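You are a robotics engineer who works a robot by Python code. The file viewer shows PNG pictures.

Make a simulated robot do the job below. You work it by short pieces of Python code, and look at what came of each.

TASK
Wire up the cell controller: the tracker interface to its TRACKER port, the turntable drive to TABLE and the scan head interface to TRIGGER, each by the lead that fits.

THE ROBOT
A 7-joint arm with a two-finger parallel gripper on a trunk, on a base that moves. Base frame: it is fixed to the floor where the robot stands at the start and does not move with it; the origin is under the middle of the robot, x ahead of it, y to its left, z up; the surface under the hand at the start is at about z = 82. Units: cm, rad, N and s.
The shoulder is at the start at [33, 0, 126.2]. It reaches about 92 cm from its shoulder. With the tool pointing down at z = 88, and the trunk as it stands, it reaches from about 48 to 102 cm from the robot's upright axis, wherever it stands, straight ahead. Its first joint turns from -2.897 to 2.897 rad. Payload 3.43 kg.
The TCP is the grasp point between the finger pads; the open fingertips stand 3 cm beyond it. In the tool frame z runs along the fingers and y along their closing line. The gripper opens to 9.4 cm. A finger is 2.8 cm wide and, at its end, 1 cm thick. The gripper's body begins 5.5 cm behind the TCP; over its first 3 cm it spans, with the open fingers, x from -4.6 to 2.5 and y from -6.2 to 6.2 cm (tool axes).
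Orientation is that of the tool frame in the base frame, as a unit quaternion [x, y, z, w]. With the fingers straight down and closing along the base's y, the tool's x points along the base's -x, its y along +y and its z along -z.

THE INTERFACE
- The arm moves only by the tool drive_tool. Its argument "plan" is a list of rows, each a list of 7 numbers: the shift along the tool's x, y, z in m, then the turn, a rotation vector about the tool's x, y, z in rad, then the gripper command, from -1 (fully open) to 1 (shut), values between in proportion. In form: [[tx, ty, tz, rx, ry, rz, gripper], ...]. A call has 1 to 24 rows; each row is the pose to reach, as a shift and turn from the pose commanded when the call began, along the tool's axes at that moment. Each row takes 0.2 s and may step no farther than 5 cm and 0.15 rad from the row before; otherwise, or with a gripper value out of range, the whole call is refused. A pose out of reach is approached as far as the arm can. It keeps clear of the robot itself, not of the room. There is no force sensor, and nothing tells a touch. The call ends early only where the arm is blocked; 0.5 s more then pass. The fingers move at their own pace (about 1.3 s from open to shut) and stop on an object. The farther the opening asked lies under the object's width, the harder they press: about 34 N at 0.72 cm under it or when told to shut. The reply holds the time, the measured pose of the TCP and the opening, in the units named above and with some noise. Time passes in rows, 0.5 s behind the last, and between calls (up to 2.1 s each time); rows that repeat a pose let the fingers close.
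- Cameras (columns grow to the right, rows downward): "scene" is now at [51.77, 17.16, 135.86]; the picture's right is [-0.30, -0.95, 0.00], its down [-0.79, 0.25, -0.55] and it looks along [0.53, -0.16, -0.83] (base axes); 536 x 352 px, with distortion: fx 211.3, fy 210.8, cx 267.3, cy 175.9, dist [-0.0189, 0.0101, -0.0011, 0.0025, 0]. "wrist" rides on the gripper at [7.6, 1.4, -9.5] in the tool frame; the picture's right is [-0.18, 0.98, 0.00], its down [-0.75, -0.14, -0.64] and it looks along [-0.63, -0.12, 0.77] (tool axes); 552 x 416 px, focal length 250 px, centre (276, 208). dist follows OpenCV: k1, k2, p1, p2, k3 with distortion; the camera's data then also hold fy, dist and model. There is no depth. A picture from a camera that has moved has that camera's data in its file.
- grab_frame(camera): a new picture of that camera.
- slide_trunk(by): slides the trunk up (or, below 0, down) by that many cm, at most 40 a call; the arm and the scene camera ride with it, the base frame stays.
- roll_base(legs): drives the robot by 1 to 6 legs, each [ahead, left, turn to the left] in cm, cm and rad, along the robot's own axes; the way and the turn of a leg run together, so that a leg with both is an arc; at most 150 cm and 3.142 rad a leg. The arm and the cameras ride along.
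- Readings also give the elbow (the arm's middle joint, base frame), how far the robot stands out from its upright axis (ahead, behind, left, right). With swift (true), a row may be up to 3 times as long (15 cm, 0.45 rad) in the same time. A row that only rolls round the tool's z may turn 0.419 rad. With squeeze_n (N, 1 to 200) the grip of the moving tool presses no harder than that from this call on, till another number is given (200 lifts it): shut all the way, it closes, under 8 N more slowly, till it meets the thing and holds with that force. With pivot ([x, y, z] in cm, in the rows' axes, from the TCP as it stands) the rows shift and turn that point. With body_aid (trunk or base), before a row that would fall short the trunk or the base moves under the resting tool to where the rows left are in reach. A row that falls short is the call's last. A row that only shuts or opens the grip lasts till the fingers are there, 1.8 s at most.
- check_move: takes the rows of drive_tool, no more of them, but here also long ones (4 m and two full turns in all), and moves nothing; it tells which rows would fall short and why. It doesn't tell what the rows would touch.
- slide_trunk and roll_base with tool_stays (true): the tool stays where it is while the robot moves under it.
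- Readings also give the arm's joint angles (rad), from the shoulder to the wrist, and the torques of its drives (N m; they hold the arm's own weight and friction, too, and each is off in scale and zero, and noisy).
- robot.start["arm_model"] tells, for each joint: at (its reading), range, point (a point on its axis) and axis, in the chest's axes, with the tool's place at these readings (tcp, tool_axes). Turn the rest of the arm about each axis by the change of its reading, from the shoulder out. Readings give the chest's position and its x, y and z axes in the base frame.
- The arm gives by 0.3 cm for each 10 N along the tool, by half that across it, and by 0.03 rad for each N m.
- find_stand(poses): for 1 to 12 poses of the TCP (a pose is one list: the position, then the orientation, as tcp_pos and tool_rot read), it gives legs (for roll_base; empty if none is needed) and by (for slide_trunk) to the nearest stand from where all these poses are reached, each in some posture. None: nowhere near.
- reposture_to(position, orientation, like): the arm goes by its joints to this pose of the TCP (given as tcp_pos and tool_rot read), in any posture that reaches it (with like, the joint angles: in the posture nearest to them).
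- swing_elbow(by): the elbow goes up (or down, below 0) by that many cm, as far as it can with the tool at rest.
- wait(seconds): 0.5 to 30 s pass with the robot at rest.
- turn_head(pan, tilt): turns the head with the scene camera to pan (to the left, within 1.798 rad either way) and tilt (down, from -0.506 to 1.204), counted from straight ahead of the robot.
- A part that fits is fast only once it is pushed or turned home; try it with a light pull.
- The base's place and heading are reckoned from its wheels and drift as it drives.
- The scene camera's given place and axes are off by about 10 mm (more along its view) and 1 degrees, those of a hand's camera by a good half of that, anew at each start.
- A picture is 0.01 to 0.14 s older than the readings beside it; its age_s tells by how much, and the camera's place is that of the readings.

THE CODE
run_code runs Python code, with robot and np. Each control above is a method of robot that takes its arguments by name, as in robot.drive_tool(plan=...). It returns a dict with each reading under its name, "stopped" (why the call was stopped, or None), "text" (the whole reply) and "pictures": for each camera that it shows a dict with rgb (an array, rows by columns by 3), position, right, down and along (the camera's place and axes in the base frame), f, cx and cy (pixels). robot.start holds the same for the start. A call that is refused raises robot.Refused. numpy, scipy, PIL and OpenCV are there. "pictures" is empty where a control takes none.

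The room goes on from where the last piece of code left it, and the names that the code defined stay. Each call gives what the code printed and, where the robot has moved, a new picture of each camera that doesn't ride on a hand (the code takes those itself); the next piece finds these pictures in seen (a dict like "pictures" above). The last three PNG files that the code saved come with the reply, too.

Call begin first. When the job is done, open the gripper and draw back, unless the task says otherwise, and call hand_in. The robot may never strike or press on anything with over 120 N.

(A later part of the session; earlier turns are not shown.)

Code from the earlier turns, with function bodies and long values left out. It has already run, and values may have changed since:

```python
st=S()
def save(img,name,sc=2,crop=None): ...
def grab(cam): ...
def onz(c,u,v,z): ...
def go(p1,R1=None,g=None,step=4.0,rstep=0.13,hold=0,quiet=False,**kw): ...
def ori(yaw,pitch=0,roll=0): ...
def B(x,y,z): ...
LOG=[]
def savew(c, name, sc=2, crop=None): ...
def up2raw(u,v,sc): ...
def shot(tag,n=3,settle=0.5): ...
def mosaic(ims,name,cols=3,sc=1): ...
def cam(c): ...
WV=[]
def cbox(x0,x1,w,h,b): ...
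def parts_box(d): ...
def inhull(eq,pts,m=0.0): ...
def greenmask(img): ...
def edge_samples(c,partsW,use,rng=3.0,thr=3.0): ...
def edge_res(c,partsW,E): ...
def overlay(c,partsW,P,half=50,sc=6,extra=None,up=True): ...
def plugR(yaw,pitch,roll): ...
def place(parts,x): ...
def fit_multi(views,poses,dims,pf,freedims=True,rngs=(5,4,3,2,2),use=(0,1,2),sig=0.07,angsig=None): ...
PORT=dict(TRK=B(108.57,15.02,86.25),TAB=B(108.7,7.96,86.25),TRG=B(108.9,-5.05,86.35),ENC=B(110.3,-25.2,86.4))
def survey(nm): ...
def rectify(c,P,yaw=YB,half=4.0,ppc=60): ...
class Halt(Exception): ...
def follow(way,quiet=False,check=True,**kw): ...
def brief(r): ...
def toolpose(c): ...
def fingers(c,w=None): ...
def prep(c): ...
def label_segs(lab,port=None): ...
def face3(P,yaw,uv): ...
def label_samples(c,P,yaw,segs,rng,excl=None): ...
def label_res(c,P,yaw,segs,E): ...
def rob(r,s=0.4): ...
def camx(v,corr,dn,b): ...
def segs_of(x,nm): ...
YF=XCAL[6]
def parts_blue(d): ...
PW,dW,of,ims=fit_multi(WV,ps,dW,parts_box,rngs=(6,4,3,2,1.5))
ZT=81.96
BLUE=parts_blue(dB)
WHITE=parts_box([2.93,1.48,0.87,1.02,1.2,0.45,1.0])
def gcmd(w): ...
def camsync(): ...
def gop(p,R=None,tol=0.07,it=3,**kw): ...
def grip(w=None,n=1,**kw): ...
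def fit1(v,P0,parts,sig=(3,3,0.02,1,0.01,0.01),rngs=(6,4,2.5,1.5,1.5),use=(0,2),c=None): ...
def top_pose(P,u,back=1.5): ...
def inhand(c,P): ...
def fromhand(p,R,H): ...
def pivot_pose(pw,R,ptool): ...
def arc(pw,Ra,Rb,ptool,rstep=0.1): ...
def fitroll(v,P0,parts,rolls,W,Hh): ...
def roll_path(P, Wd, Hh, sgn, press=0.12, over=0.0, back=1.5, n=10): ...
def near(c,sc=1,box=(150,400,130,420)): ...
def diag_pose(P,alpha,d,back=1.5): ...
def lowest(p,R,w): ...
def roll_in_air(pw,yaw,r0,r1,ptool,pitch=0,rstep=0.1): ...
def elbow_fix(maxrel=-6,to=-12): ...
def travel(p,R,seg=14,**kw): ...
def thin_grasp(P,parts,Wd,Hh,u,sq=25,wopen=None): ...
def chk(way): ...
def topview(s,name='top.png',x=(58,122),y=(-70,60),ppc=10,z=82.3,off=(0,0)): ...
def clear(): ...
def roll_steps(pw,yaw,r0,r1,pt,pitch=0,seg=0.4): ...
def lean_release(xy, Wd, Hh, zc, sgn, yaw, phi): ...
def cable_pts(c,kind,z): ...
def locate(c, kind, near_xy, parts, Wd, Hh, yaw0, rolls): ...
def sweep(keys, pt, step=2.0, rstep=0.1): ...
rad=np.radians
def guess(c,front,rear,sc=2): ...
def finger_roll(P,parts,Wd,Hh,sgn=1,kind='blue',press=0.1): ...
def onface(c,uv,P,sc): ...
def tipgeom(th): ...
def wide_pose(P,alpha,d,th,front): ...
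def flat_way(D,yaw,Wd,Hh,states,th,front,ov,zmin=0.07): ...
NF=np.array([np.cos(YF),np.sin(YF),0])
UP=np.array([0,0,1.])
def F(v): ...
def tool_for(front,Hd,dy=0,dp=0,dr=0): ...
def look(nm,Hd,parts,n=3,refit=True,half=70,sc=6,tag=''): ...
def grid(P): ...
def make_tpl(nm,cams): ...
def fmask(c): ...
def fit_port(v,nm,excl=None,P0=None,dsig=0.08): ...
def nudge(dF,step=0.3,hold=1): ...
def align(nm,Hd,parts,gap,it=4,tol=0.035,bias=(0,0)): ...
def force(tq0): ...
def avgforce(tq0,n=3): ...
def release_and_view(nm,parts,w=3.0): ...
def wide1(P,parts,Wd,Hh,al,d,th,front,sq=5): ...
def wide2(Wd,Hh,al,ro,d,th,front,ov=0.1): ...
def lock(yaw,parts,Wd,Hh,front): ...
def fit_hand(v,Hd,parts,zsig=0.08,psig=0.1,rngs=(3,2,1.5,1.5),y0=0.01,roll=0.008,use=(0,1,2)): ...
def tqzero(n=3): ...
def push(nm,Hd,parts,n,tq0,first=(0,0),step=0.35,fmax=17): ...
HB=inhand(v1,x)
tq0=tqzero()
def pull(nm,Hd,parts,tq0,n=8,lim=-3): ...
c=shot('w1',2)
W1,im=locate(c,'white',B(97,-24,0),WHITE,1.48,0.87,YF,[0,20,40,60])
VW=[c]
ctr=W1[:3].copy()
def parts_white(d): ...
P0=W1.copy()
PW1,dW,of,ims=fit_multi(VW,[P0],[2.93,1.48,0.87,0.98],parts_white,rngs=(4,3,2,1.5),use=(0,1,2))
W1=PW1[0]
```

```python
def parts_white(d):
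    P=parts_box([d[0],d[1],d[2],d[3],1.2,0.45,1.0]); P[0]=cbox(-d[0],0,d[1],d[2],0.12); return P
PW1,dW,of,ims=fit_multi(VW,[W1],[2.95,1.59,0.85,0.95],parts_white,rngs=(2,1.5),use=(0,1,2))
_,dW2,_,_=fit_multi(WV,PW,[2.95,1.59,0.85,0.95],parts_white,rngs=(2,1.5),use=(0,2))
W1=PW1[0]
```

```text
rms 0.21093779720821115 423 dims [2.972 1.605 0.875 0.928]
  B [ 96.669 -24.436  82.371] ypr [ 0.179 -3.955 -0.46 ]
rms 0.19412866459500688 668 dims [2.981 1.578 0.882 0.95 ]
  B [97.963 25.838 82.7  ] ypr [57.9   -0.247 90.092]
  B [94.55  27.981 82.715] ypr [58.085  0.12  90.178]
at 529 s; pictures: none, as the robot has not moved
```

```python
WHITE=parts_white([2.975,1.6,0.88,0.94]); ZT=81.93; WW,WH=1.6,0.88
TH=rad(22); FR=2.75
def flat_pose(P,th,front,cl=0.09):
    xh=np.array([np.cos(P[3]),np.sin(P[3]),0]); p=P[:3]-front*xh; p[2]=ZT+cl+tipgeom(th)[1]; return p,ori(P[3],th)
p,R=flat_pose(W1,TH,FR); print(tipgeom(TH))
gop(p+[0,0,1.5],R,g=gcmd(2.6),step=1.5); grip(2.6)
c=shot('w1',3); W1,im0=fit1(c,W1,WHITE,sig=(1,1,.03,.2,.02,.03),use=(0,1,2),rngs=(4,2.5,1.5))
p,R=flat_pose(W1,TH,FR); gop(p,R,step=0.6)
c=shot('w1',3); W1,im1=fit1(c,W1,WHITE,sig=(1,1,.05,.2,.02,.03),use=(0,1,2),rngs=(4,2.5,1.5))
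H0=inhand(c,W1); print(H0[0],np.degrees(H0[1].as_euler('ZYX')))
grip(squeeze_n=200,n=4)
c=shot('w1',3); HW,im2=fit_hand(c,H0,WHITE,zsig=0.06)
go(st.p+[0,0,4],step=1,quiet=True)
c=shot('w1h',4); HW,im3=fit_hand(c,HW,WHITE,zsig=0.06)
mosaic([im0,im1,im2,im3],'m.png',2,0.9)
```

```text
(np.float64(-0.17423761614576616), np.float64(3.306000794482639), np.float64(2.4218771766412384))
at [ 93.879 -24.572  86.57 ] err [-0.041 -0.127 -0.256] rerr [ 0.003 -0.004 -0.001] w 2.57 j [-0.356, 1.093, 1.705, 1.686, -0.695, -1.44, -1.419] elb [ 82.   8. 112.]
width 2.57
fit rms 0.40 n 75 B [ 96.349 -24.463  82.321] ypr [-0.368 -9.92  -2.527]
at [ 93.605 -24.462  85.319] err [ 0.006 -0.017 -0.007] rerr [ 0.005 -0.003  0.007] w 2.53 j [-0.356, 1.068, 1.717, 1.663, -0.67, -1.422, -1.412] elb [ 82.   7. 111.]
fit rms 0.31 n 73 B [ 96.475 -24.41   82.333] ypr [-0.256 -8.442 -2.054]
[-1.531  0.03   3.846] [-179.606  -30.623  177.655]
width 1.47
hand fit rms 0.43 n 33 [-1.526  0.015  3.856] [29.493  0.311] sd [0.033 0.01  0.046 0.008 0.01 ]
hand fit rms 0.56 n 32 [-1.526  0.009  3.852] [30.136  0.317] sd [0.034 0.011 0.047 0.007 0.009]
at 539 s; pictures: scene, m.png
```

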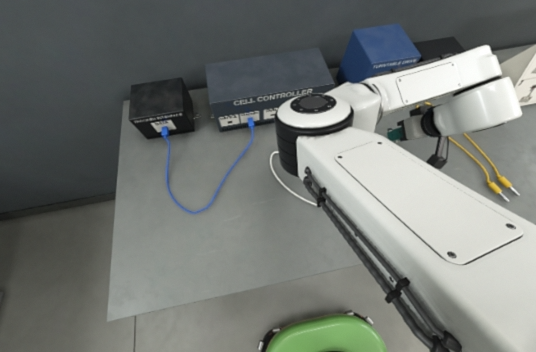

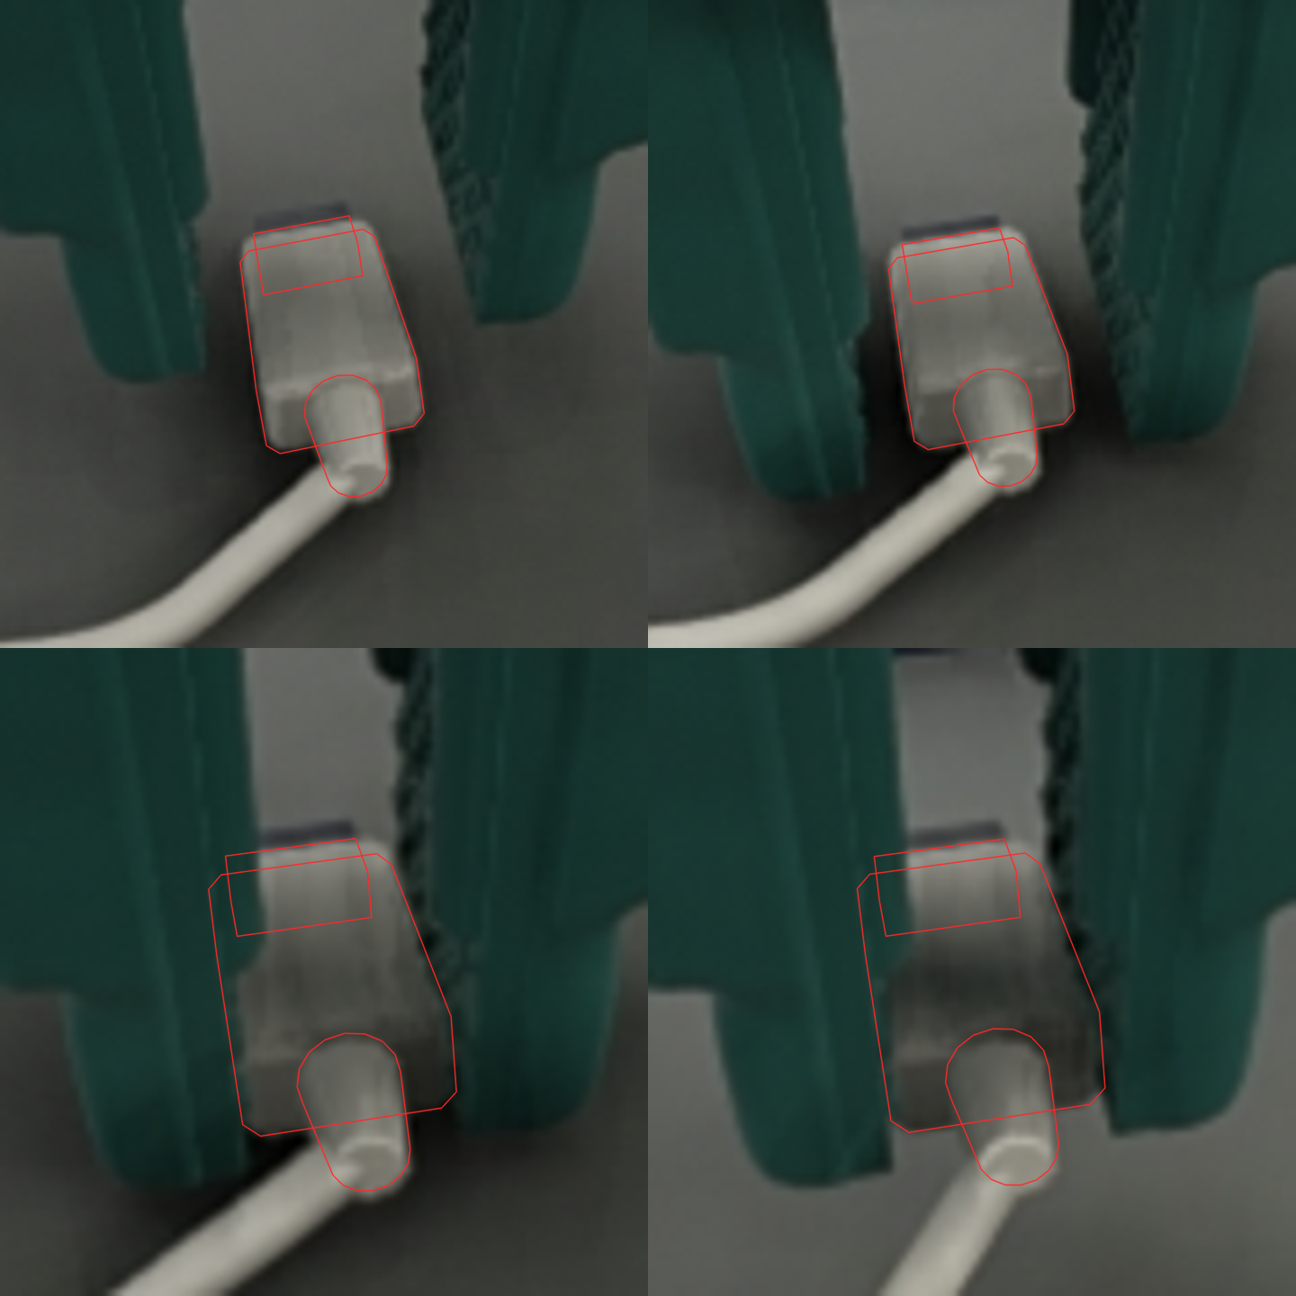

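```python
ws=[c for c in LOG if c['tag']=='w1'][-3:]; ims=[]
for c_ in ws[:2]:
    x,im=fit1(c_,PW1[0],WHITE,sig=(.3,.3,.05,.2,.015,.02),use=(0,2),rngs=(3,2,1.5)); H0=inhand(c_,x); ims.append(im); print(H0[0],np.degrees(H0[1].as_euler('ZYX')))
_,im2=fit_hand(ws[2],H0,WHITE,zsig=0.05,psig=0.015,use=(0,2),rngs=(2,1.5))
HW,im3=fit_hand(c,H0,WHITE,zsig=0.05,psig=0.015,use=(0,2),rngs=(2,1.5))
mosaic(ims+[im2,im3],'m.png',2,0.9)
```

```text
fit rms 0.22 n 65 B [ 96.668 -24.463  82.326] ypr [ 0.331 -3.796 -0.673]
[-0.948  0.076  4.979] [179.758 -26.078 179.264]
fit rms 0.24 n 60 B [ 96.637 -24.396  82.388] ypr [ 0.413 -4.233 -0.264]
[-1.702  0.045  3.856] [179.626 -26.416 179.739]
hand fit rms 0.29 n 25 [-1.681  0.012  3.868] [25.924  0.351] sd [0.033 0.009 0.043 0.013 0.01 ]
hand fit rms 0.49 n 24 [-1.694  0.006  3.861] [26.246  0.37 ] sd [0.032 0.01  0.042 0.011 0.009]
at 539 s; pictures: m.png
```

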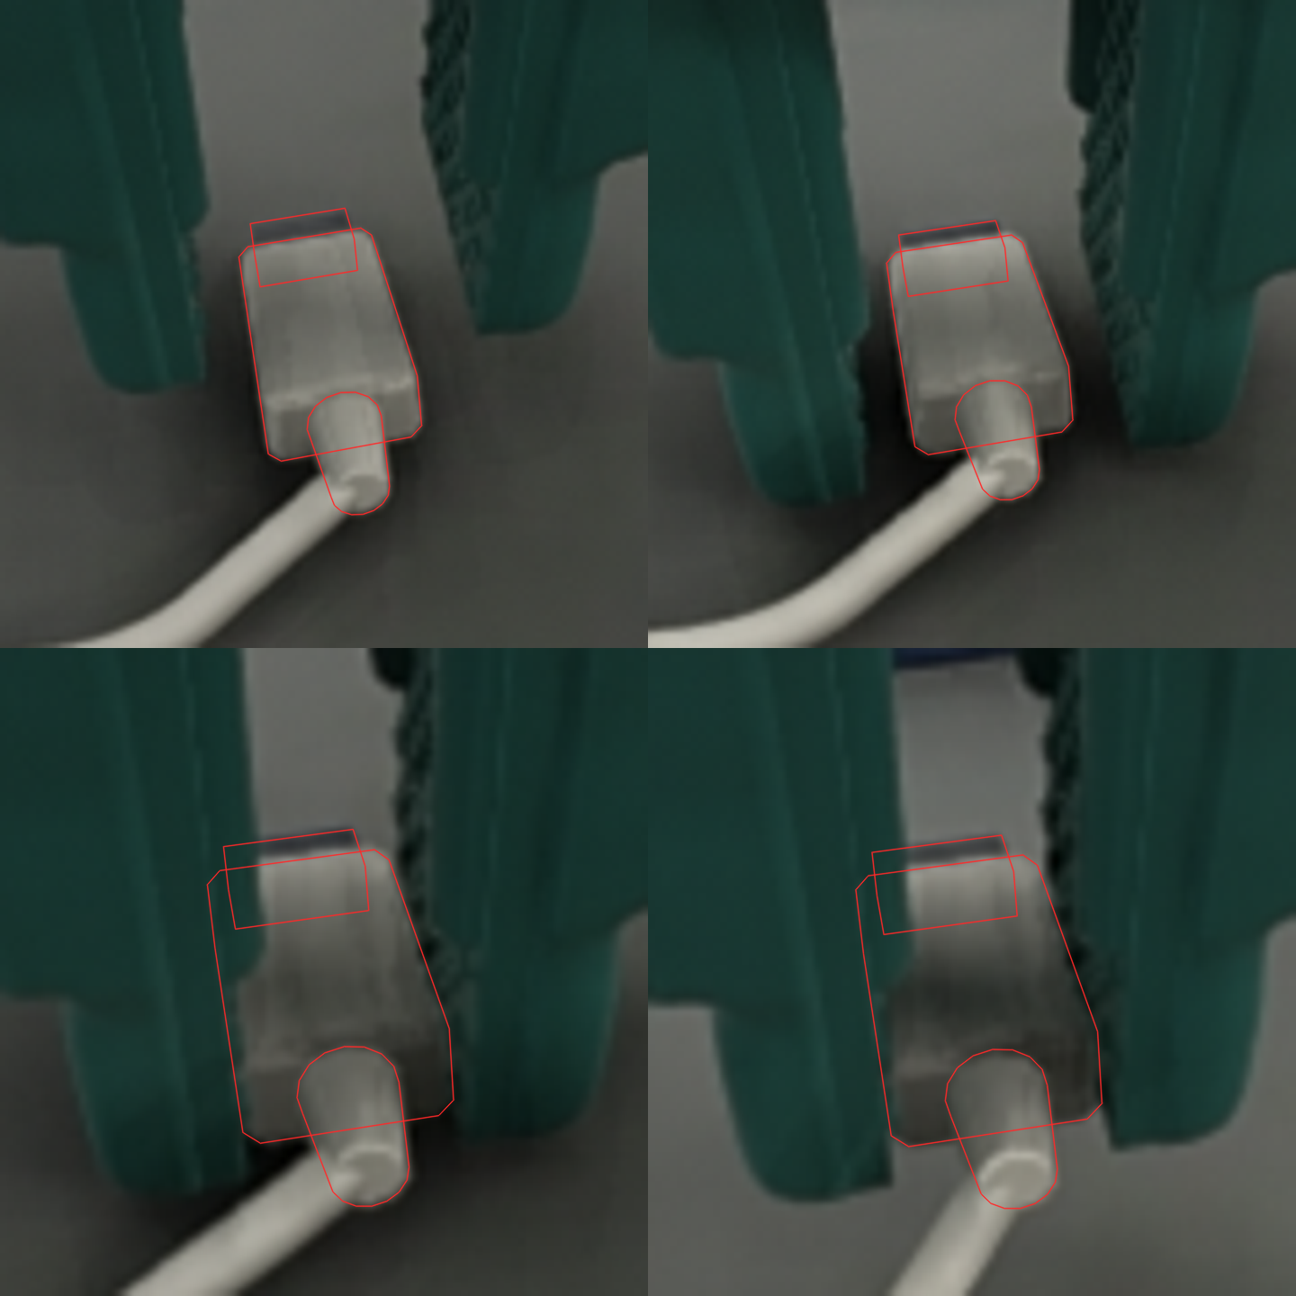

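```python
p,R=tool_for(PORT['ENC']-NF*(0.94+2.0),HW)
go(p-NF*3+UP*0.5,R,step=2.5); elbow_fix(-8,-14); gop(p,R,step=1.5)
v,P,Pp,tip,im0=align('ENC',HW,WHITE,0.9,it=2)
v,P,Pp,tip,im1=align('ENC',HW,WHITE,0.3)
mosaic([im0,im1],'m.png',2)
```

```text
t 540.0 B [101.106 -25.166  89.31 ] err [ 0.124 -0.071 -0.295] rerr [ 0.005 -0.001  0.008] w 1.47 | j [-0.3, 1.15, 1.628, 1.518, -0.707, -1.372, -1.332] elb [ 84.   6. 114.]
at [103.945 -24.972  89.003] err [-0.037  0.076 -0.102] rerr [-0.005  0.003 -0.002] w 1.47 j [-0.278, 1.145, 1.588, 1.407, -0.726, -1.311, -1.241] elb [ 84.   6. 114.]
 label rms 3.21 n 5084 drift [-0.05   0.123  0.02 ] | tip-port [-1.991 -0.038 -0.136] ypr [-0.1 -0.2 -0.2] w 1.47 tq [-1.85, 22.54, -9.24, 2.13, -0.48, 0.41, 0.18]
 label rms 3.87 n 6482 drift [0.034 0.135 0.048] | tip-port [-0.93  -0.024 -0.015] ypr [ 0.  -0.2 -0.2] w 1.47 tq [-1.89, 23.13, -9.28, 1.85, -0.36, 0.31, 0.16]
 label rms 3.87 n 6487 drift [0.037 0.127 0.054] | tip-port [-0.934 -0.026 -0.022] ypr [ 0.  -0.2 -0.2] w 1.47 tq [-1.18, 22.96, -9.88, 2.53, -0.41, 0.39, 0.13]
 label rms 4.58 n 7648 drift [0.195 0.052 0.046] | tip-port [-0.392  0.     0.059] ypr [-0.  -0.1 -0.2] w 1.47 tq [-1.13, 23.08, -9.53, 2.24, -0.47, 0.37, 0.18]
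 label rms 4.68 n 7452 drift [-0.027  0.002 -0.001] | tip-port [-0.271  0.    -0.048] ypr [-0.1 -0.2 -0.2] w 1.47 tq [-1.23, 23.27, -9.4, 2.89, -0.4, 0.3, 0.15]
 label rms 4.65 n 7568 drift [ 0.101  0.129 -0.086] | tip-port [-0.281  0.054  0.036] ypr [-0.1 -0.2 -0.2] w 1.47 tq [-1.64, 23.37, -9.26, 2.0, -0.42, 0.3, 0.19]
at 549 s; pictures: scene, m.png
```

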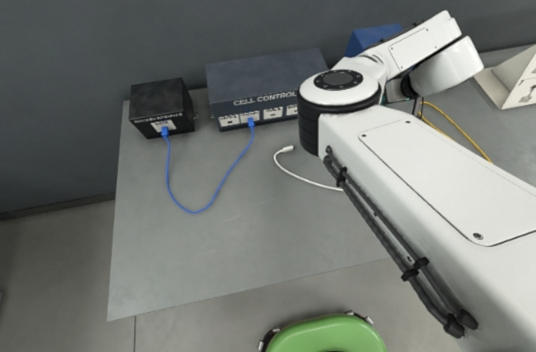

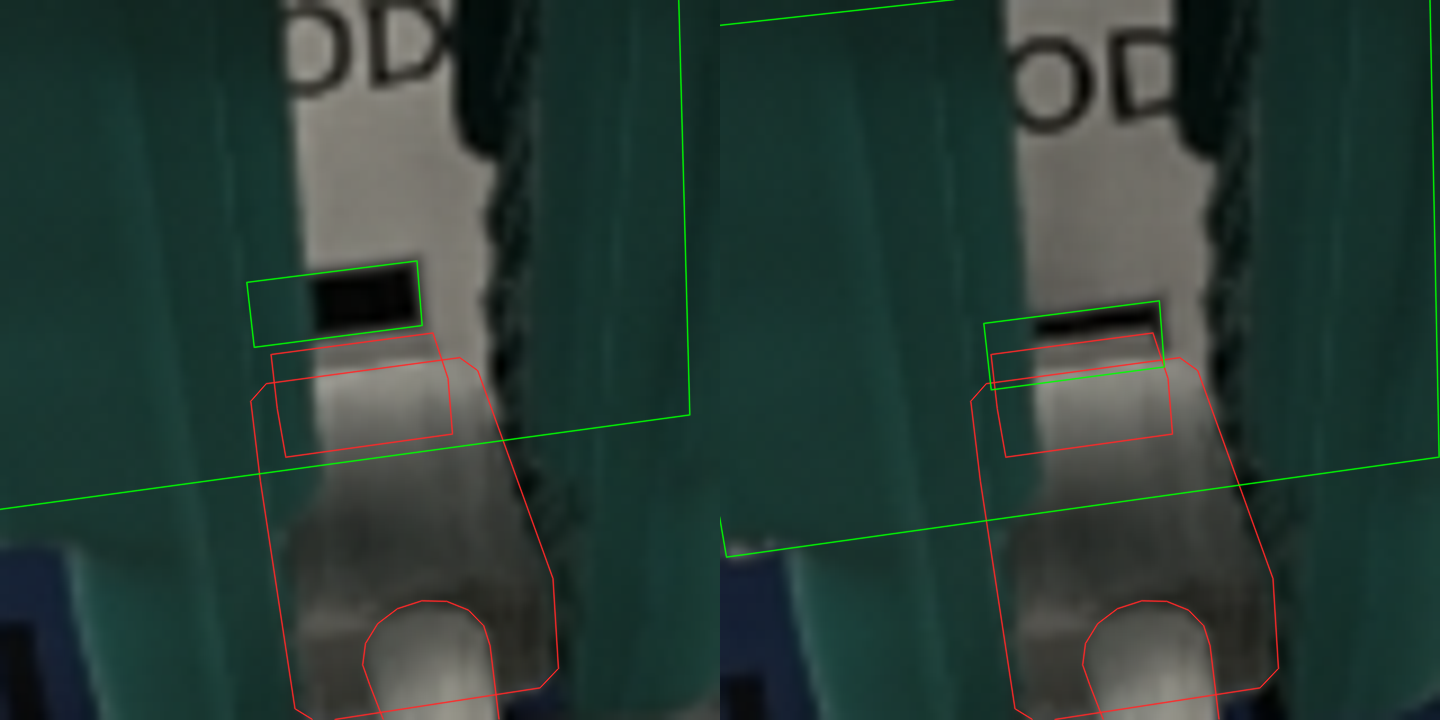

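```python
tq0=tqzero()
push('ENC',HW,WHITE,7,tq0,first=(-0.03,-0.02),step=0.3,fmax=16)
```

```text
label rms 4.61 n 7983 drift [ 0.031 -0.037 -0.03 ] | tip-port [-0.014  0.009 -0.005] ypr [-0.1 -0.3 -0.1] w 1.47 tq [-1.44, 23.83, -9.76, 2.65, -0.34, 0.53, 0.22]
   force [ 0.4 -0.3  1. ]
 label rms 5.28 n 8237 drift [-0.039  0.042  0.034] | tip-port [ 0.199  0.019 -0.007] ypr [-0.2 -0.4 -0.2] w 1.47 tq [-2.43, 24.87, -9.69, 1.12, 0.11, 0.59, 0.11]
   force [ 3.2  0.2 -0.6]
 label rms 7.11 n 9113 drift [ 0.176 -0.025  0.032] | tip-port [ 0.371 -0.015 -0.001] ypr [-0.1 -0.5 -0. ] w 1.47 tq [-2.22, 26.77, -10.35, 0.51, 0.84, 1.26, 0.13]
   force [ 7.6 -1.6 -1.3]
 label rms 10.35 n 9676 drift [0.123 0.113 0.027] | tip-port [ 0.694 -0.023 -0.002] ypr [-0.1 -0.7 -0. ] w 1.47 tq [-2.65, 27.51, -10.66, 0.19, 1.12, 1.48, 0.13]
   force [ 9.3 -1.8 -1.3]
 label rms 10.87 n 9820 drift [-0.03  -0.03   0.008] | tip-port [ 0.895 -0.024 -0.   ] ypr [-0.1 -0.8 -0. ] w 1.47 tq [-2.98, 28.04, -11.25, -0.64, 1.33, 1.64, 0.2]
   force [10.8 -1.9 -1.3]
 label rms 10.23 n 9894 drift [ 0.022 -0.049 -0.074] | tip-port [ 0.901 -0.026 -0.004] ypr [-0.1 -1.1 -0. ] w 1.47 tq [-3.72, 29.97, -11.97, -1.85, 2.17, 2.19, 0.17]
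   force [15.6 -2.6 -2.1]
at 559 s; pictures: scene, m.png
```

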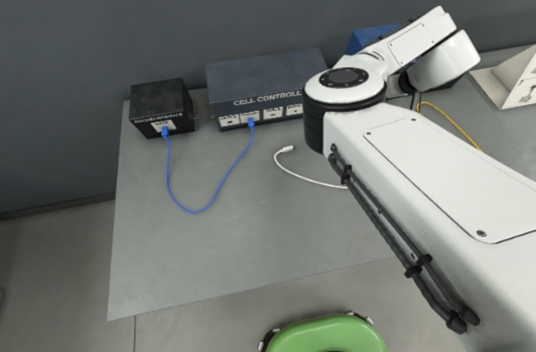

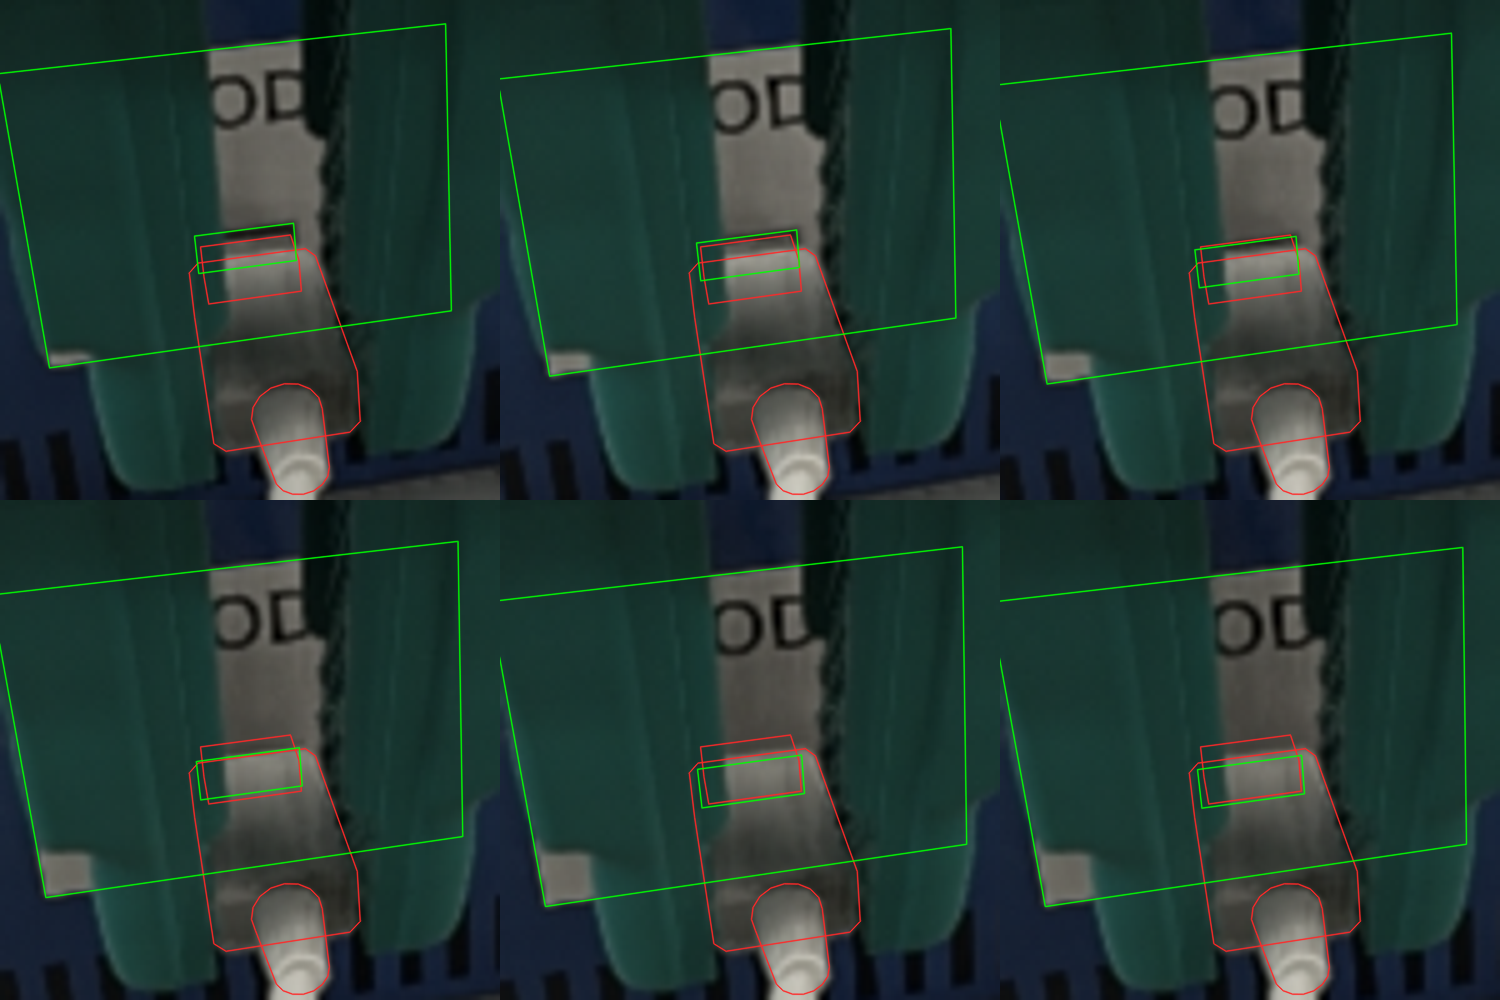

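```python
push('ENC',HW,WHITE,1,tq0,step=0.2)
nudge([-0.5,0,0],step=0.2)
pull('ENC',HW,WHITE,tq0,lim=-2.5)
nudge([0.2,0,0],step=0.2)
v=release_and_view('ENC',WHITE)
go(B(90,-35,100),ori(YF,0),quiet=True); elbow_fix(-8,-14)
```

```text
label rms 10.55 n 9797 drift [-0.017  0.002  0.066] | tip-port [ 0.911 -0.027 -0.014] ypr [-0.  -1.5  0.1] w 1.47 tq [-4.01, 31.27, -12.38, -2.69, 2.86, 2.99, 0.27]
   force [20.7 -4.5 -4. ]
 label rms 11.60 n 10142 drift [ 0.09   0.012 -0.005] | tip-port [ 0.901 -0.025  0.002] ypr [-0.1 -0.6 -0.2] w 1.47 tq [-3.28, 26.67, -10.45, -0.33, 0.91, 1.36, 0.11]
   force [ 8.4 -1.4 -1.8]
 label rms 11.48 n 10068 drift [0.055 0.029 0.013] | tip-port [ 0.906 -0.026  0.002] ypr [-0.1 -0.6 -0.1] w 1.47 tq [-1.87, 26.09, -10.43, 1.67, 0.2, 0.83, 0.15]
   force [ 2.9 -0.6  2. ]
 label rms 13.01 n 10276 drift [ 0.107 -0.044  0.053] | tip-port [ 0.888 -0.023  0.014] ypr [-0.3 -0.2 -0.4] w 1.47 tq [-2.62, 24.66, -9.57, 1.46, -0.4, -0.27, 0.12]
   force [-2.   3.2  2. ]
 label rms 10.30 n 9853 drift [-0.071 -0.088 -0.004] | tip-port [ 0.89  -0.02   0.007] ypr [-0.3  0.  -0.3] w 1.47 tq [-1.18, 22.73, -8.32, 3.25, -1.3, -0.91, 0.07]
   force [-6.8  3.4  3. ]
width 2.98
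width 6.97
fit rms 0.25 n 47 B [110.088 -24.819  86.474] ypr [ 0.263  0.17  -1.521]
body front - port [-0.113  0.007  0.011]
at 578 s; pictures: scene, m.png
```

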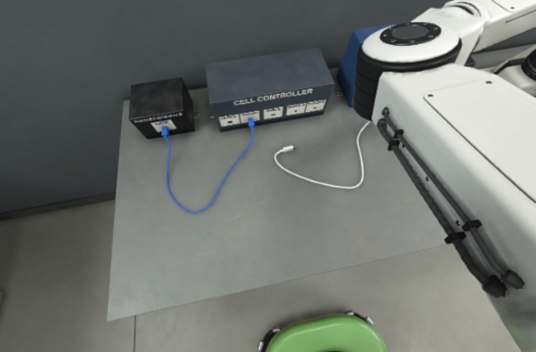

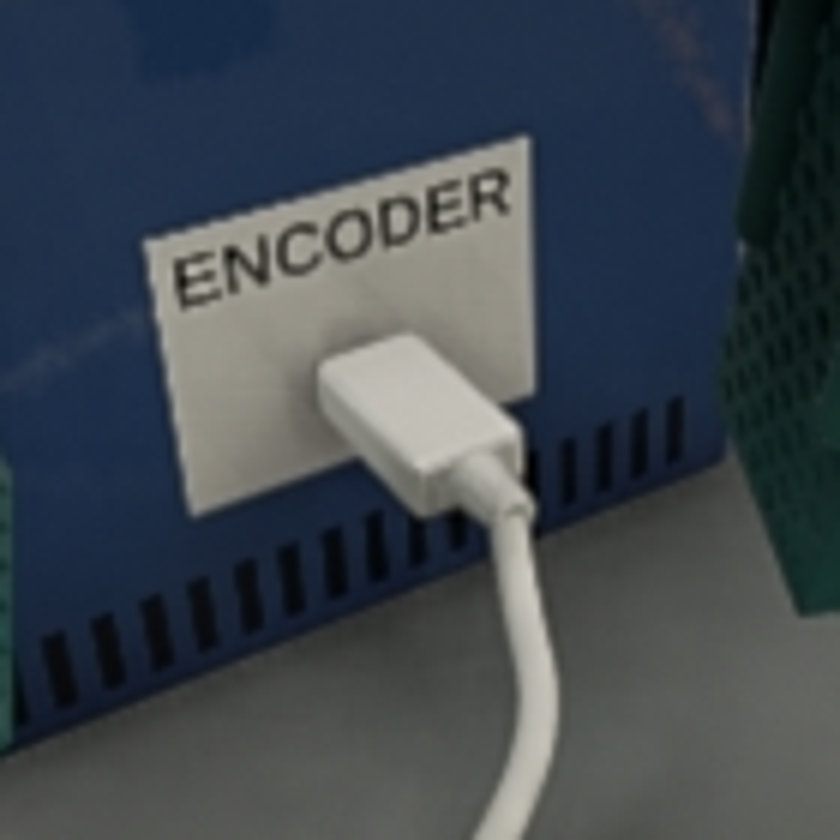

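```python
topview(grab('scene'))
travel(B(97.5,5,90),ori(YF-rad(70),0),g=gcmd(4))
c=shot('w2',2)
W2,im=locate(c,'white',B(98.6,3.8,0),WHITE,WW,WH,YF-rad(70),[70,90,110]); save(im,'m.png',1)
```

```text
t 581.3 B [97.617  4.706 89.84 ] err [ 0.117 -0.294 -0.16 ] rerr [-0.001  0.005 -0.003] w 3.98 | j [-0.951, 1.279, 1.785, 1.541, -1.283, -1.36, 0.555] elb [ 74.  26. 118.]
fit rms 0.21 n 73 B [98.451  3.815 82.725] ypr [-82.991   0.572  90.987]
at 582 s; pictures: scene, top.png, m.png
```

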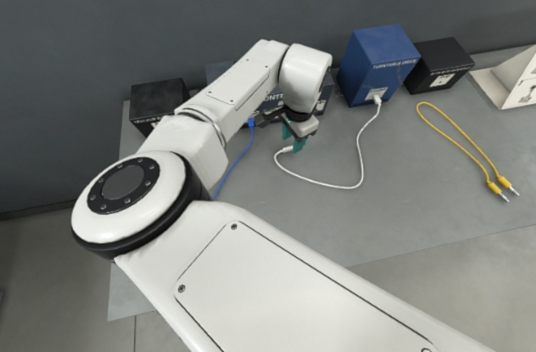

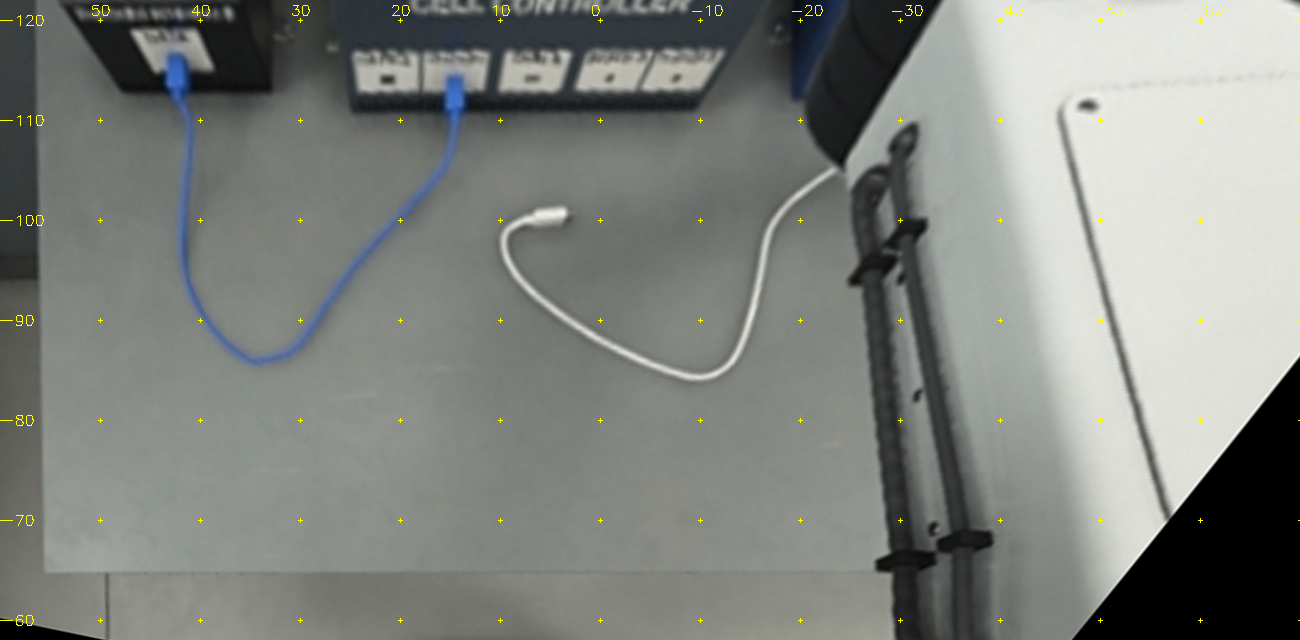

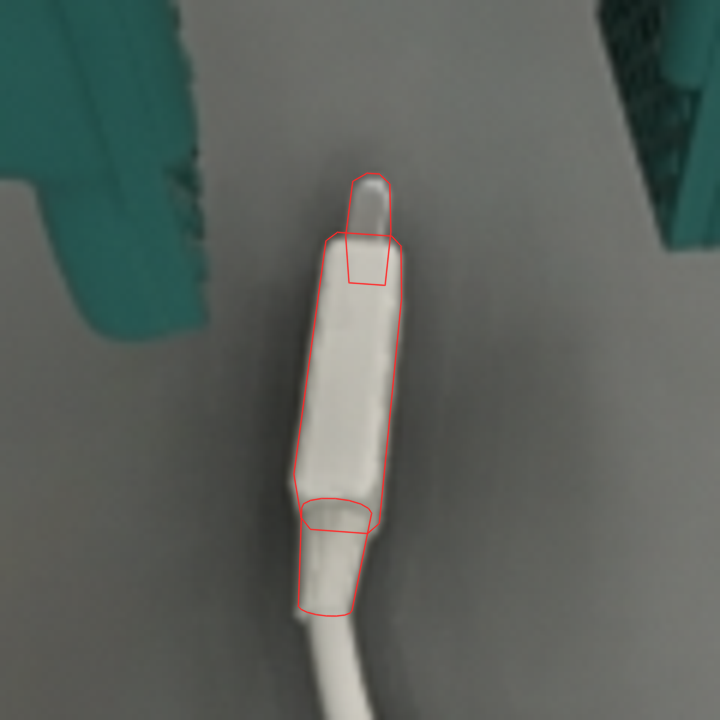

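```python
W2,Hd=thin_grasp(W2,WHITE,WW,WH,0.9)
pt=np.array([0,0,3.05]); s0=st.p+st.R.apply(pt)
keys=[(s0,W2[3],0,0),(B(88,2,ZT+3.3),YF-rad(65),0,-rad(10)),(B(82,0,ZT+3.5),YF-rad(35),0,-rad(62)),(B(86,0,ZT+3.5),YF+rad(20),0,-rad(64)),(B(90,0,ZT+3.5),YF+rad(70),0,-rad(64))]
sweep(keys,pt)
topview(grab('scene')); c=shot('lean',1); savew(c,'w.png',1.5)
```

```text
at [98.254  5.305 88.341] err [-0.014  0.002  0.011] rerr [-0.002  0.001  0.003] w 2.78 j [-0.942, 1.271, 1.806, 1.494, -1.279, -1.323, 0.82] elb [ 74.  26. 118.]
width 2.78
fit rms 0.19 n 73 B [98.514  3.747 82.728] ypr [-83.531  -0.271  89.148]
at [98.419  5.264 85.787] err [ 0.074  0.027 -0.043] rerr [-0.002  0.001 -0.002] w 2.78 j [-0.927, 1.241, 1.834, 1.447, -1.267, -1.281, 0.852] elb [ 74.  25. 117.]
fit rms 0.22 n 87 B [98.597  3.927 82.702] ypr [-83.304   0.057  90.123]
width 0.79
in hand [-1.341  0.039  3.08 ]
   elbow [ 72.  28. 117.] wrist [ 93.   4. 109.] lowest [ 3.4 11.1] j [-1.028, 1.237, 1.854, 1.686, -1.337, -1.41, 0.456]
   elbow [ 71.  28. 116.] wrist [ 92.   4. 108.] lowest [ 3.2 10.7] j [-1.056, 1.22, 1.864, 1.728, -1.337, -1.421, 0.377]
   elbow [ 68.  27. 112.] wrist [ 95.   9. 105.] lowest [2.8 7.1] j [-1.101, 1.107, 1.84, 1.496, -1.663, -1.532, 0.447]
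   elbow [ 64.  26. 107.] wrist [94. 16. 98.] lowest [2.4 3. ] j [-1.213, 0.939, 1.831, 1.318, -1.901, -1.649, 0.482]
   elbow [ 63.  26. 106.] wrist [93. 17. 97.] lowest [2.5 2.2] j [-1.248, 0.897, 1.833, 1.286, -1.944, -1.676, 0.497]
   elbow [ 54.  26. 103.] wrist [86. 21. 96.] lowest [2.3 1.8] j [-1.555, 0.801, 1.881, 1.454, -1.925, -1.41, 0.253]
   elbow [ 46.  22. 100.] wrist [78. 20. 96.] lowest [2.4 1.8] j [-1.932, 0.702, 2.04, 1.669, -1.799, -1.089, 0.014]
   elbow [ 49.  30. 107.] wrist [78. 20. 96.] lowest [2.3 1.7] j [-1.726, 0.986, 2.25, 1.7, -2.201, -0.742, 0.204]
   elbow [ 45.  29. 107.] wrist [72. 14. 96.] lowest [2.5 1.9] j [-1.862, 0.979, 2.419, 1.888, -2.033, -0.19, -0.103]
   elbow [38. 15. 98.] wrist [70.  7. 96.] lowest [2.5 1.9] j [-2.37, 0.635, 2.41, 2.026, -0.843, -0.459, -1.091]
   elbow [ 45.  27. 105.] wrist [70.  7. 96.] lowest [2.5 1.9] j [-1.878, 0.913, 2.276, 2.159, -0.127, -0.431, -2.162]
at 605 s; pictures: scene, m.png, top.png, w.png
```

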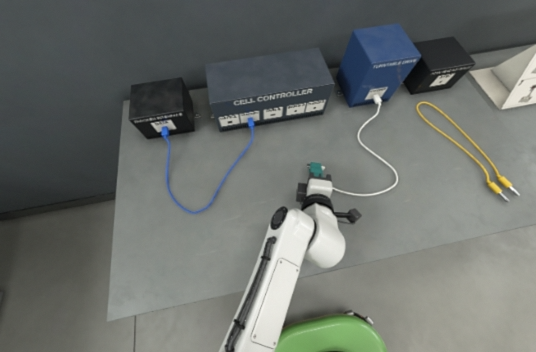

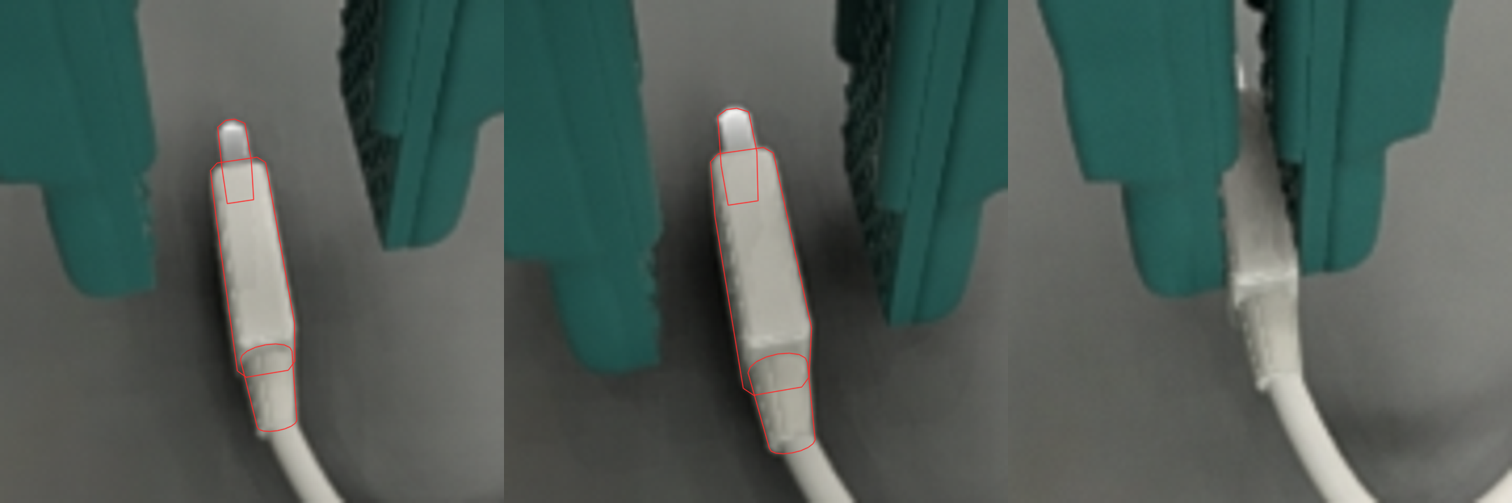

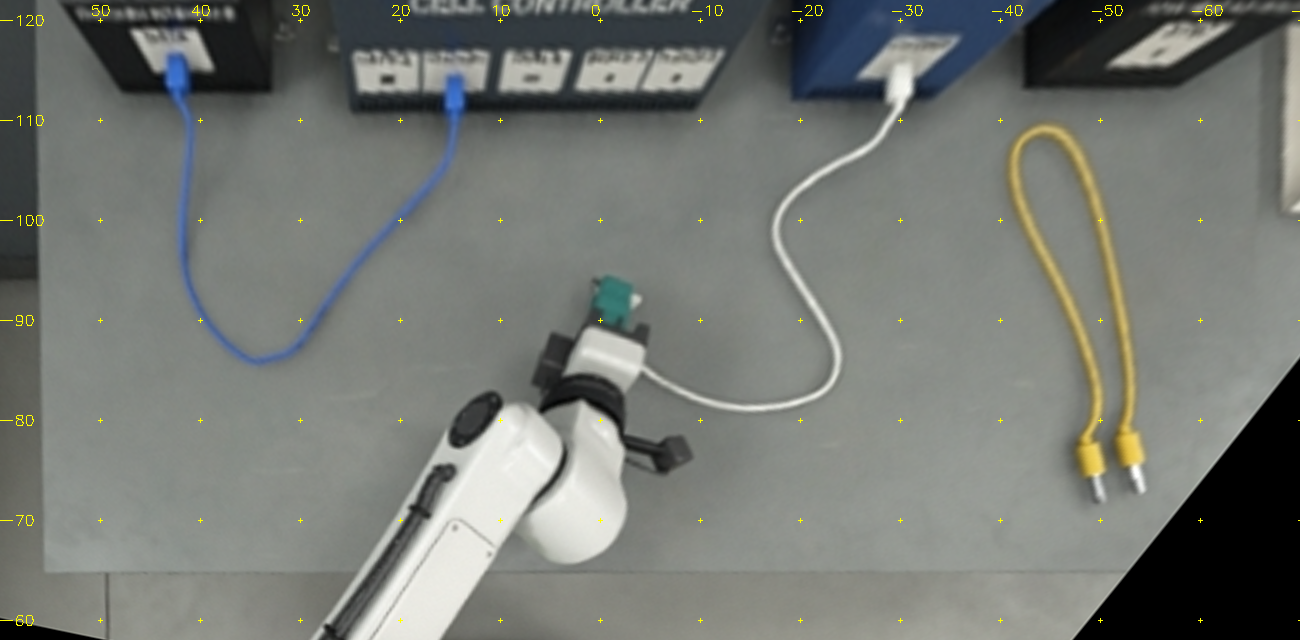

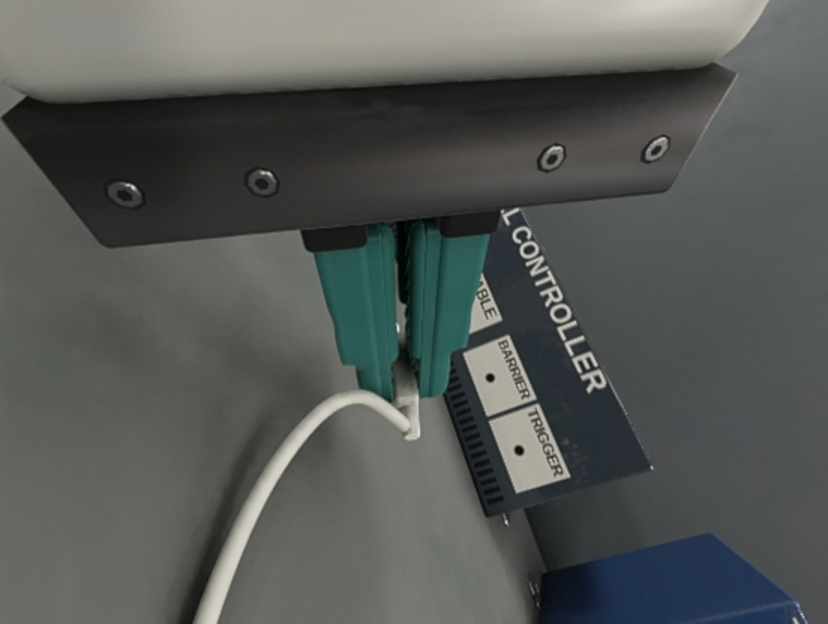

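```python
c,Pg=lean_release(B(90,0,0),WW,WH,3.08,+1,YF+rad(70),rad(52))
savew(c,'w.png',2); brief(st.last)
```

```text
lowest (np.float64(-0.12353107488165449), np.float64(1.535962697779965))
   elbow [ 50.  30. 108.] wrist [ 72.   6. 100.] lowest [2.6 4.1] j [-1.71, 0.986, 2.169, 2.206, -0.309, -0.7, -2.164]
at [87.283  0.84  85.852] err [-0.084 -0.072  0.086] rerr [-0.003 -0.007  0.007] w 0.78 j [-1.735, 0.951, 2.206, 2.169, -0.264, -0.665, -2.161] elb [ 49.  29. 107.]
width 1.21
t 614.4 B [89.835 -0.013 88.59 ] err [-0.165 -0.013 -0.04 ] rerr [-0.002 -0.001  0.002] w 3.97 | j [-1.026, 1.11, 1.758, 1.841, -1.037, -1.552, -2.11] elb [ 71.  26. 113.]
at 614 s; pictures: scene, w.png
```

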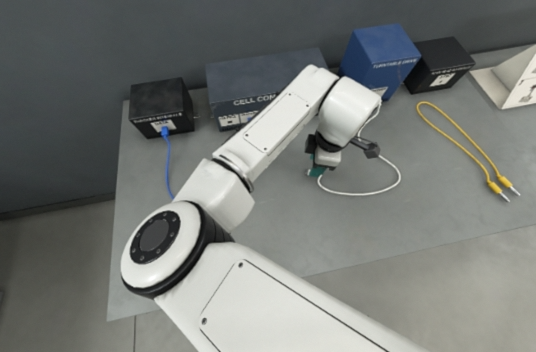

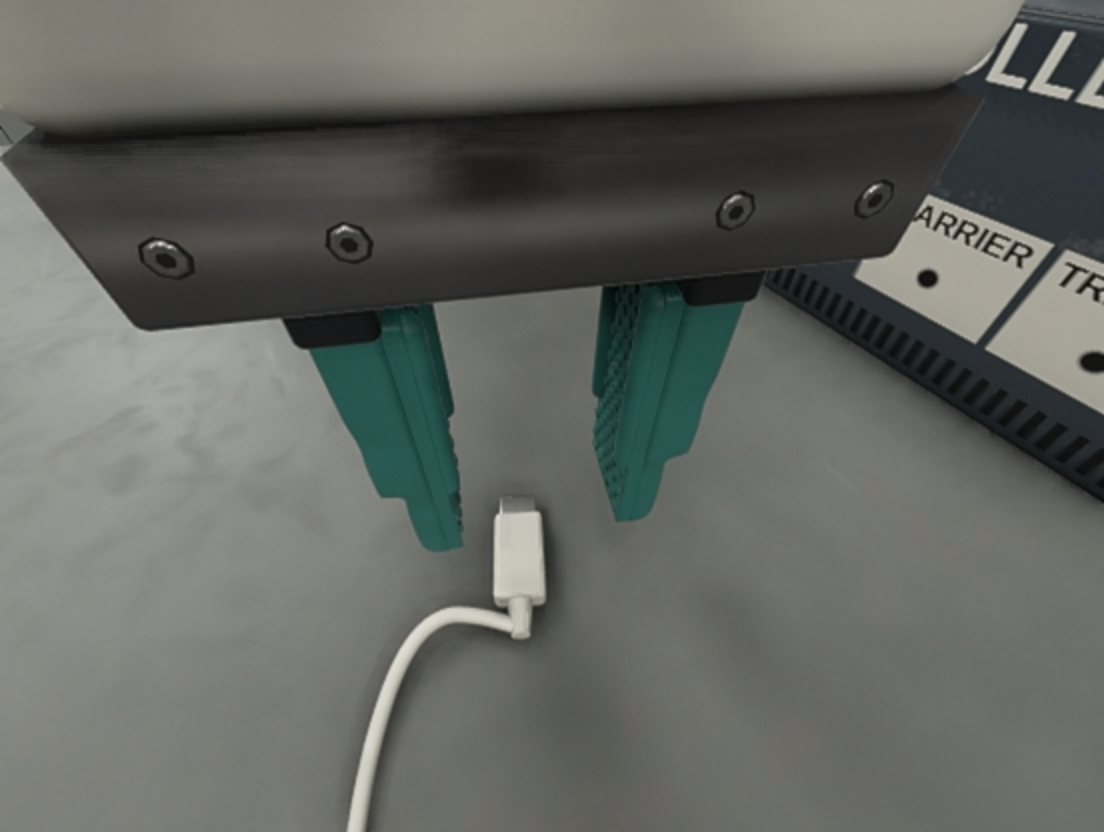

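```python
Pg=guess(c,(518,516),(521,598)); Pg[2]=ZT+0.44; Pg[:3]=onz(cam(c),*up2raw(518,520,2),ZT+0.44)
VW=[c]
for yw,pt_ in [(-60,15),(-20,22)]:
    go(Pg[:3]-1.2*plugR(*Pg[3:])[:,0]+[0,0,6.3],ori(Pg[3]+rad(yw),rad(pt_)),quiet=True); elbow_fix(-8,-14); VW.append(shot('w2',3))
PW2,_,of,ims=fit_multi(VW,[Pg],[2.975,1.6,0.88,0.94],parts_white,freedims=False,rngs=(6,4,3,2,1.5),use=(0,2))
W2=PW2[0]; mosaic([im[100:460,100:460] for im in ims],'m.png',3,1.5)
```

```text
rms 0.2783048271104345 242 dims [2.975 1.6   0.88  0.94 ]
  B [89.91   1.397 82.351] ypr [64.34   0.377  0.014]
at 619 s; pictures: scene, m.png
```

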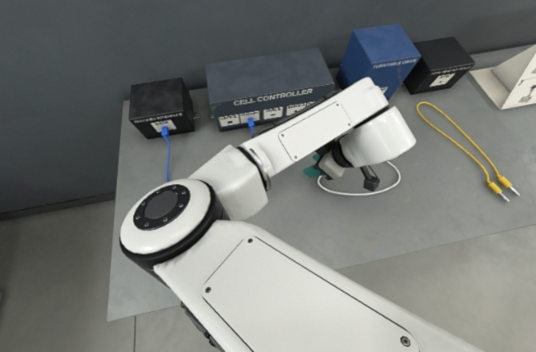

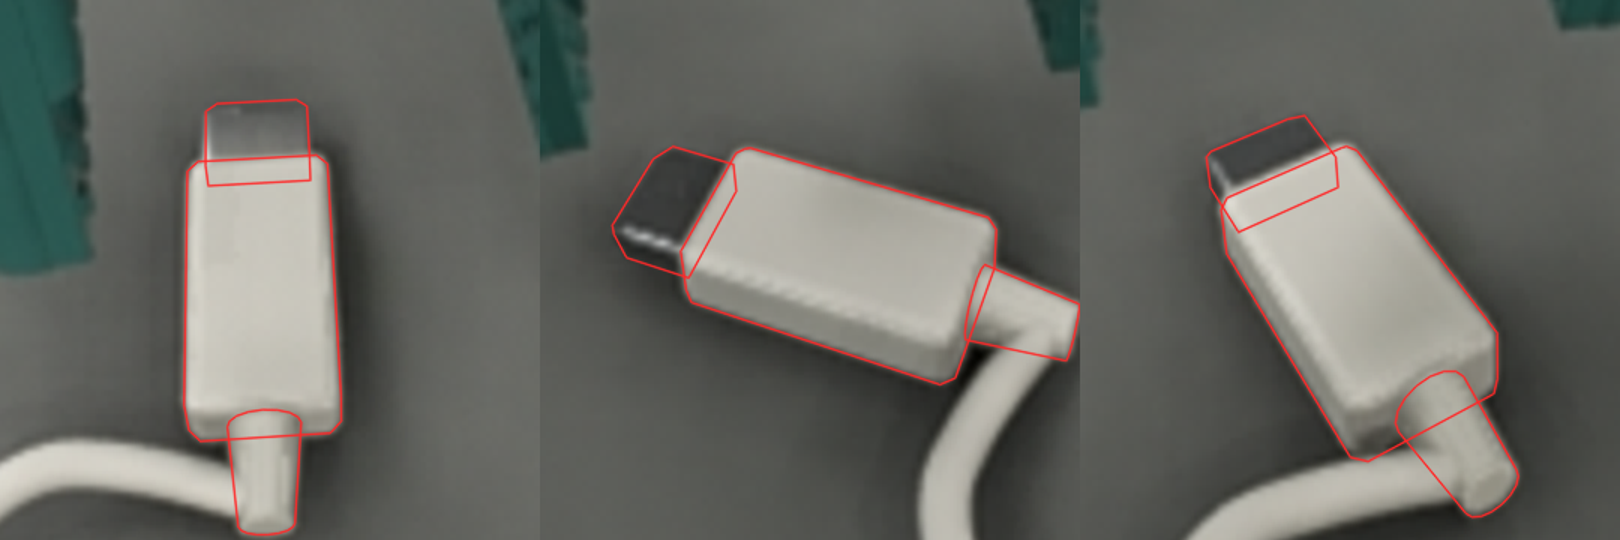

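```python
TH=rad(22); FR=2.62
p,R=flat_pose(W2,TH,FR)
go(p+[0,0,3],R,g=gcmd(2.4),quiet=True); gop(p+[0,0,1.3],R,step=1.5); grip(2.4)
c=shot('w2',3); x,im0=fit1(c,W2,WHITE,sig=(.3,.3,.05,.2,.015,.02),use=(0,2),rngs=(3,2,1.5))
p,R=flat_pose(x,TH,FR); gop(p,R,step=0.5)
c=shot('w2',3); x,im1=fit1(c,x,WHITE,sig=(.3,.3,.05,.2,.015,.02),use=(0,2),rngs=(3,2,1.5))
H0=inhand(c,x); print(H0[0],np.degrees(H0[1].as_euler('ZYX')))
grip(squeeze_n=200,n=4)
c=shot('w2',3); HW,im2=fit_hand(c,H0,WHITE,zsig=0.05,psig=0.015,use=(0,2),rngs=(2,1.5))
go(st.p+[0,0,4.5],step=1,quiet=True)
c=shot('w2h',4); HW,im3=fit_hand(c,H0,WHITE,zsig=0.05,psig=0.015,use=(0,2),rngs=(2,1.5))
mosaic([im0,im1,im2,im3],'m.png',2,0.9)
```

```text
at [88.782 -0.978 86.534] err [ 0.006 -0.014 -0.092] rerr [ 0.006  0.007 -0.003] w 2.42 j [-0.897, 1.058, 1.819, 1.918, -0.698, -1.773, -2.19] elb [ 73.  22. 111.]
width 2.42
fit rms 0.35 n 70 B [89.943  1.523 82.321] ypr [64.264  0.447  0.524]
at [88.681 -0.869 85.274] err [-0.124 -0.031 -0.052] rerr [ 0.005  0.004 -0.003] w 2.4 j [-0.904, 1.04, 1.836, 1.899, -0.674, -1.749, -2.183] elb [ 72.  23. 110.]
fit rms 0.42 n 68 B [89.89   1.629 82.276] ypr [64.405 -0.047  1.179]
[-1.411 -0.051  3.809] [ 179.672  -22.227 -179.023]
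width 1.5
hand fit rms 0.56 n 39 [-1.393  0.006  3.833] [22.53   0.658] sd [0.031 0.008 0.043 0.013 0.01 ]
hand fit rms 0.49 n 43 [-1.356  0.013  3.841] [21.945  0.361] sd [0.031 0.008 0.042 0.013 0.01 ]
at 630 s; pictures: scene, m.png
```

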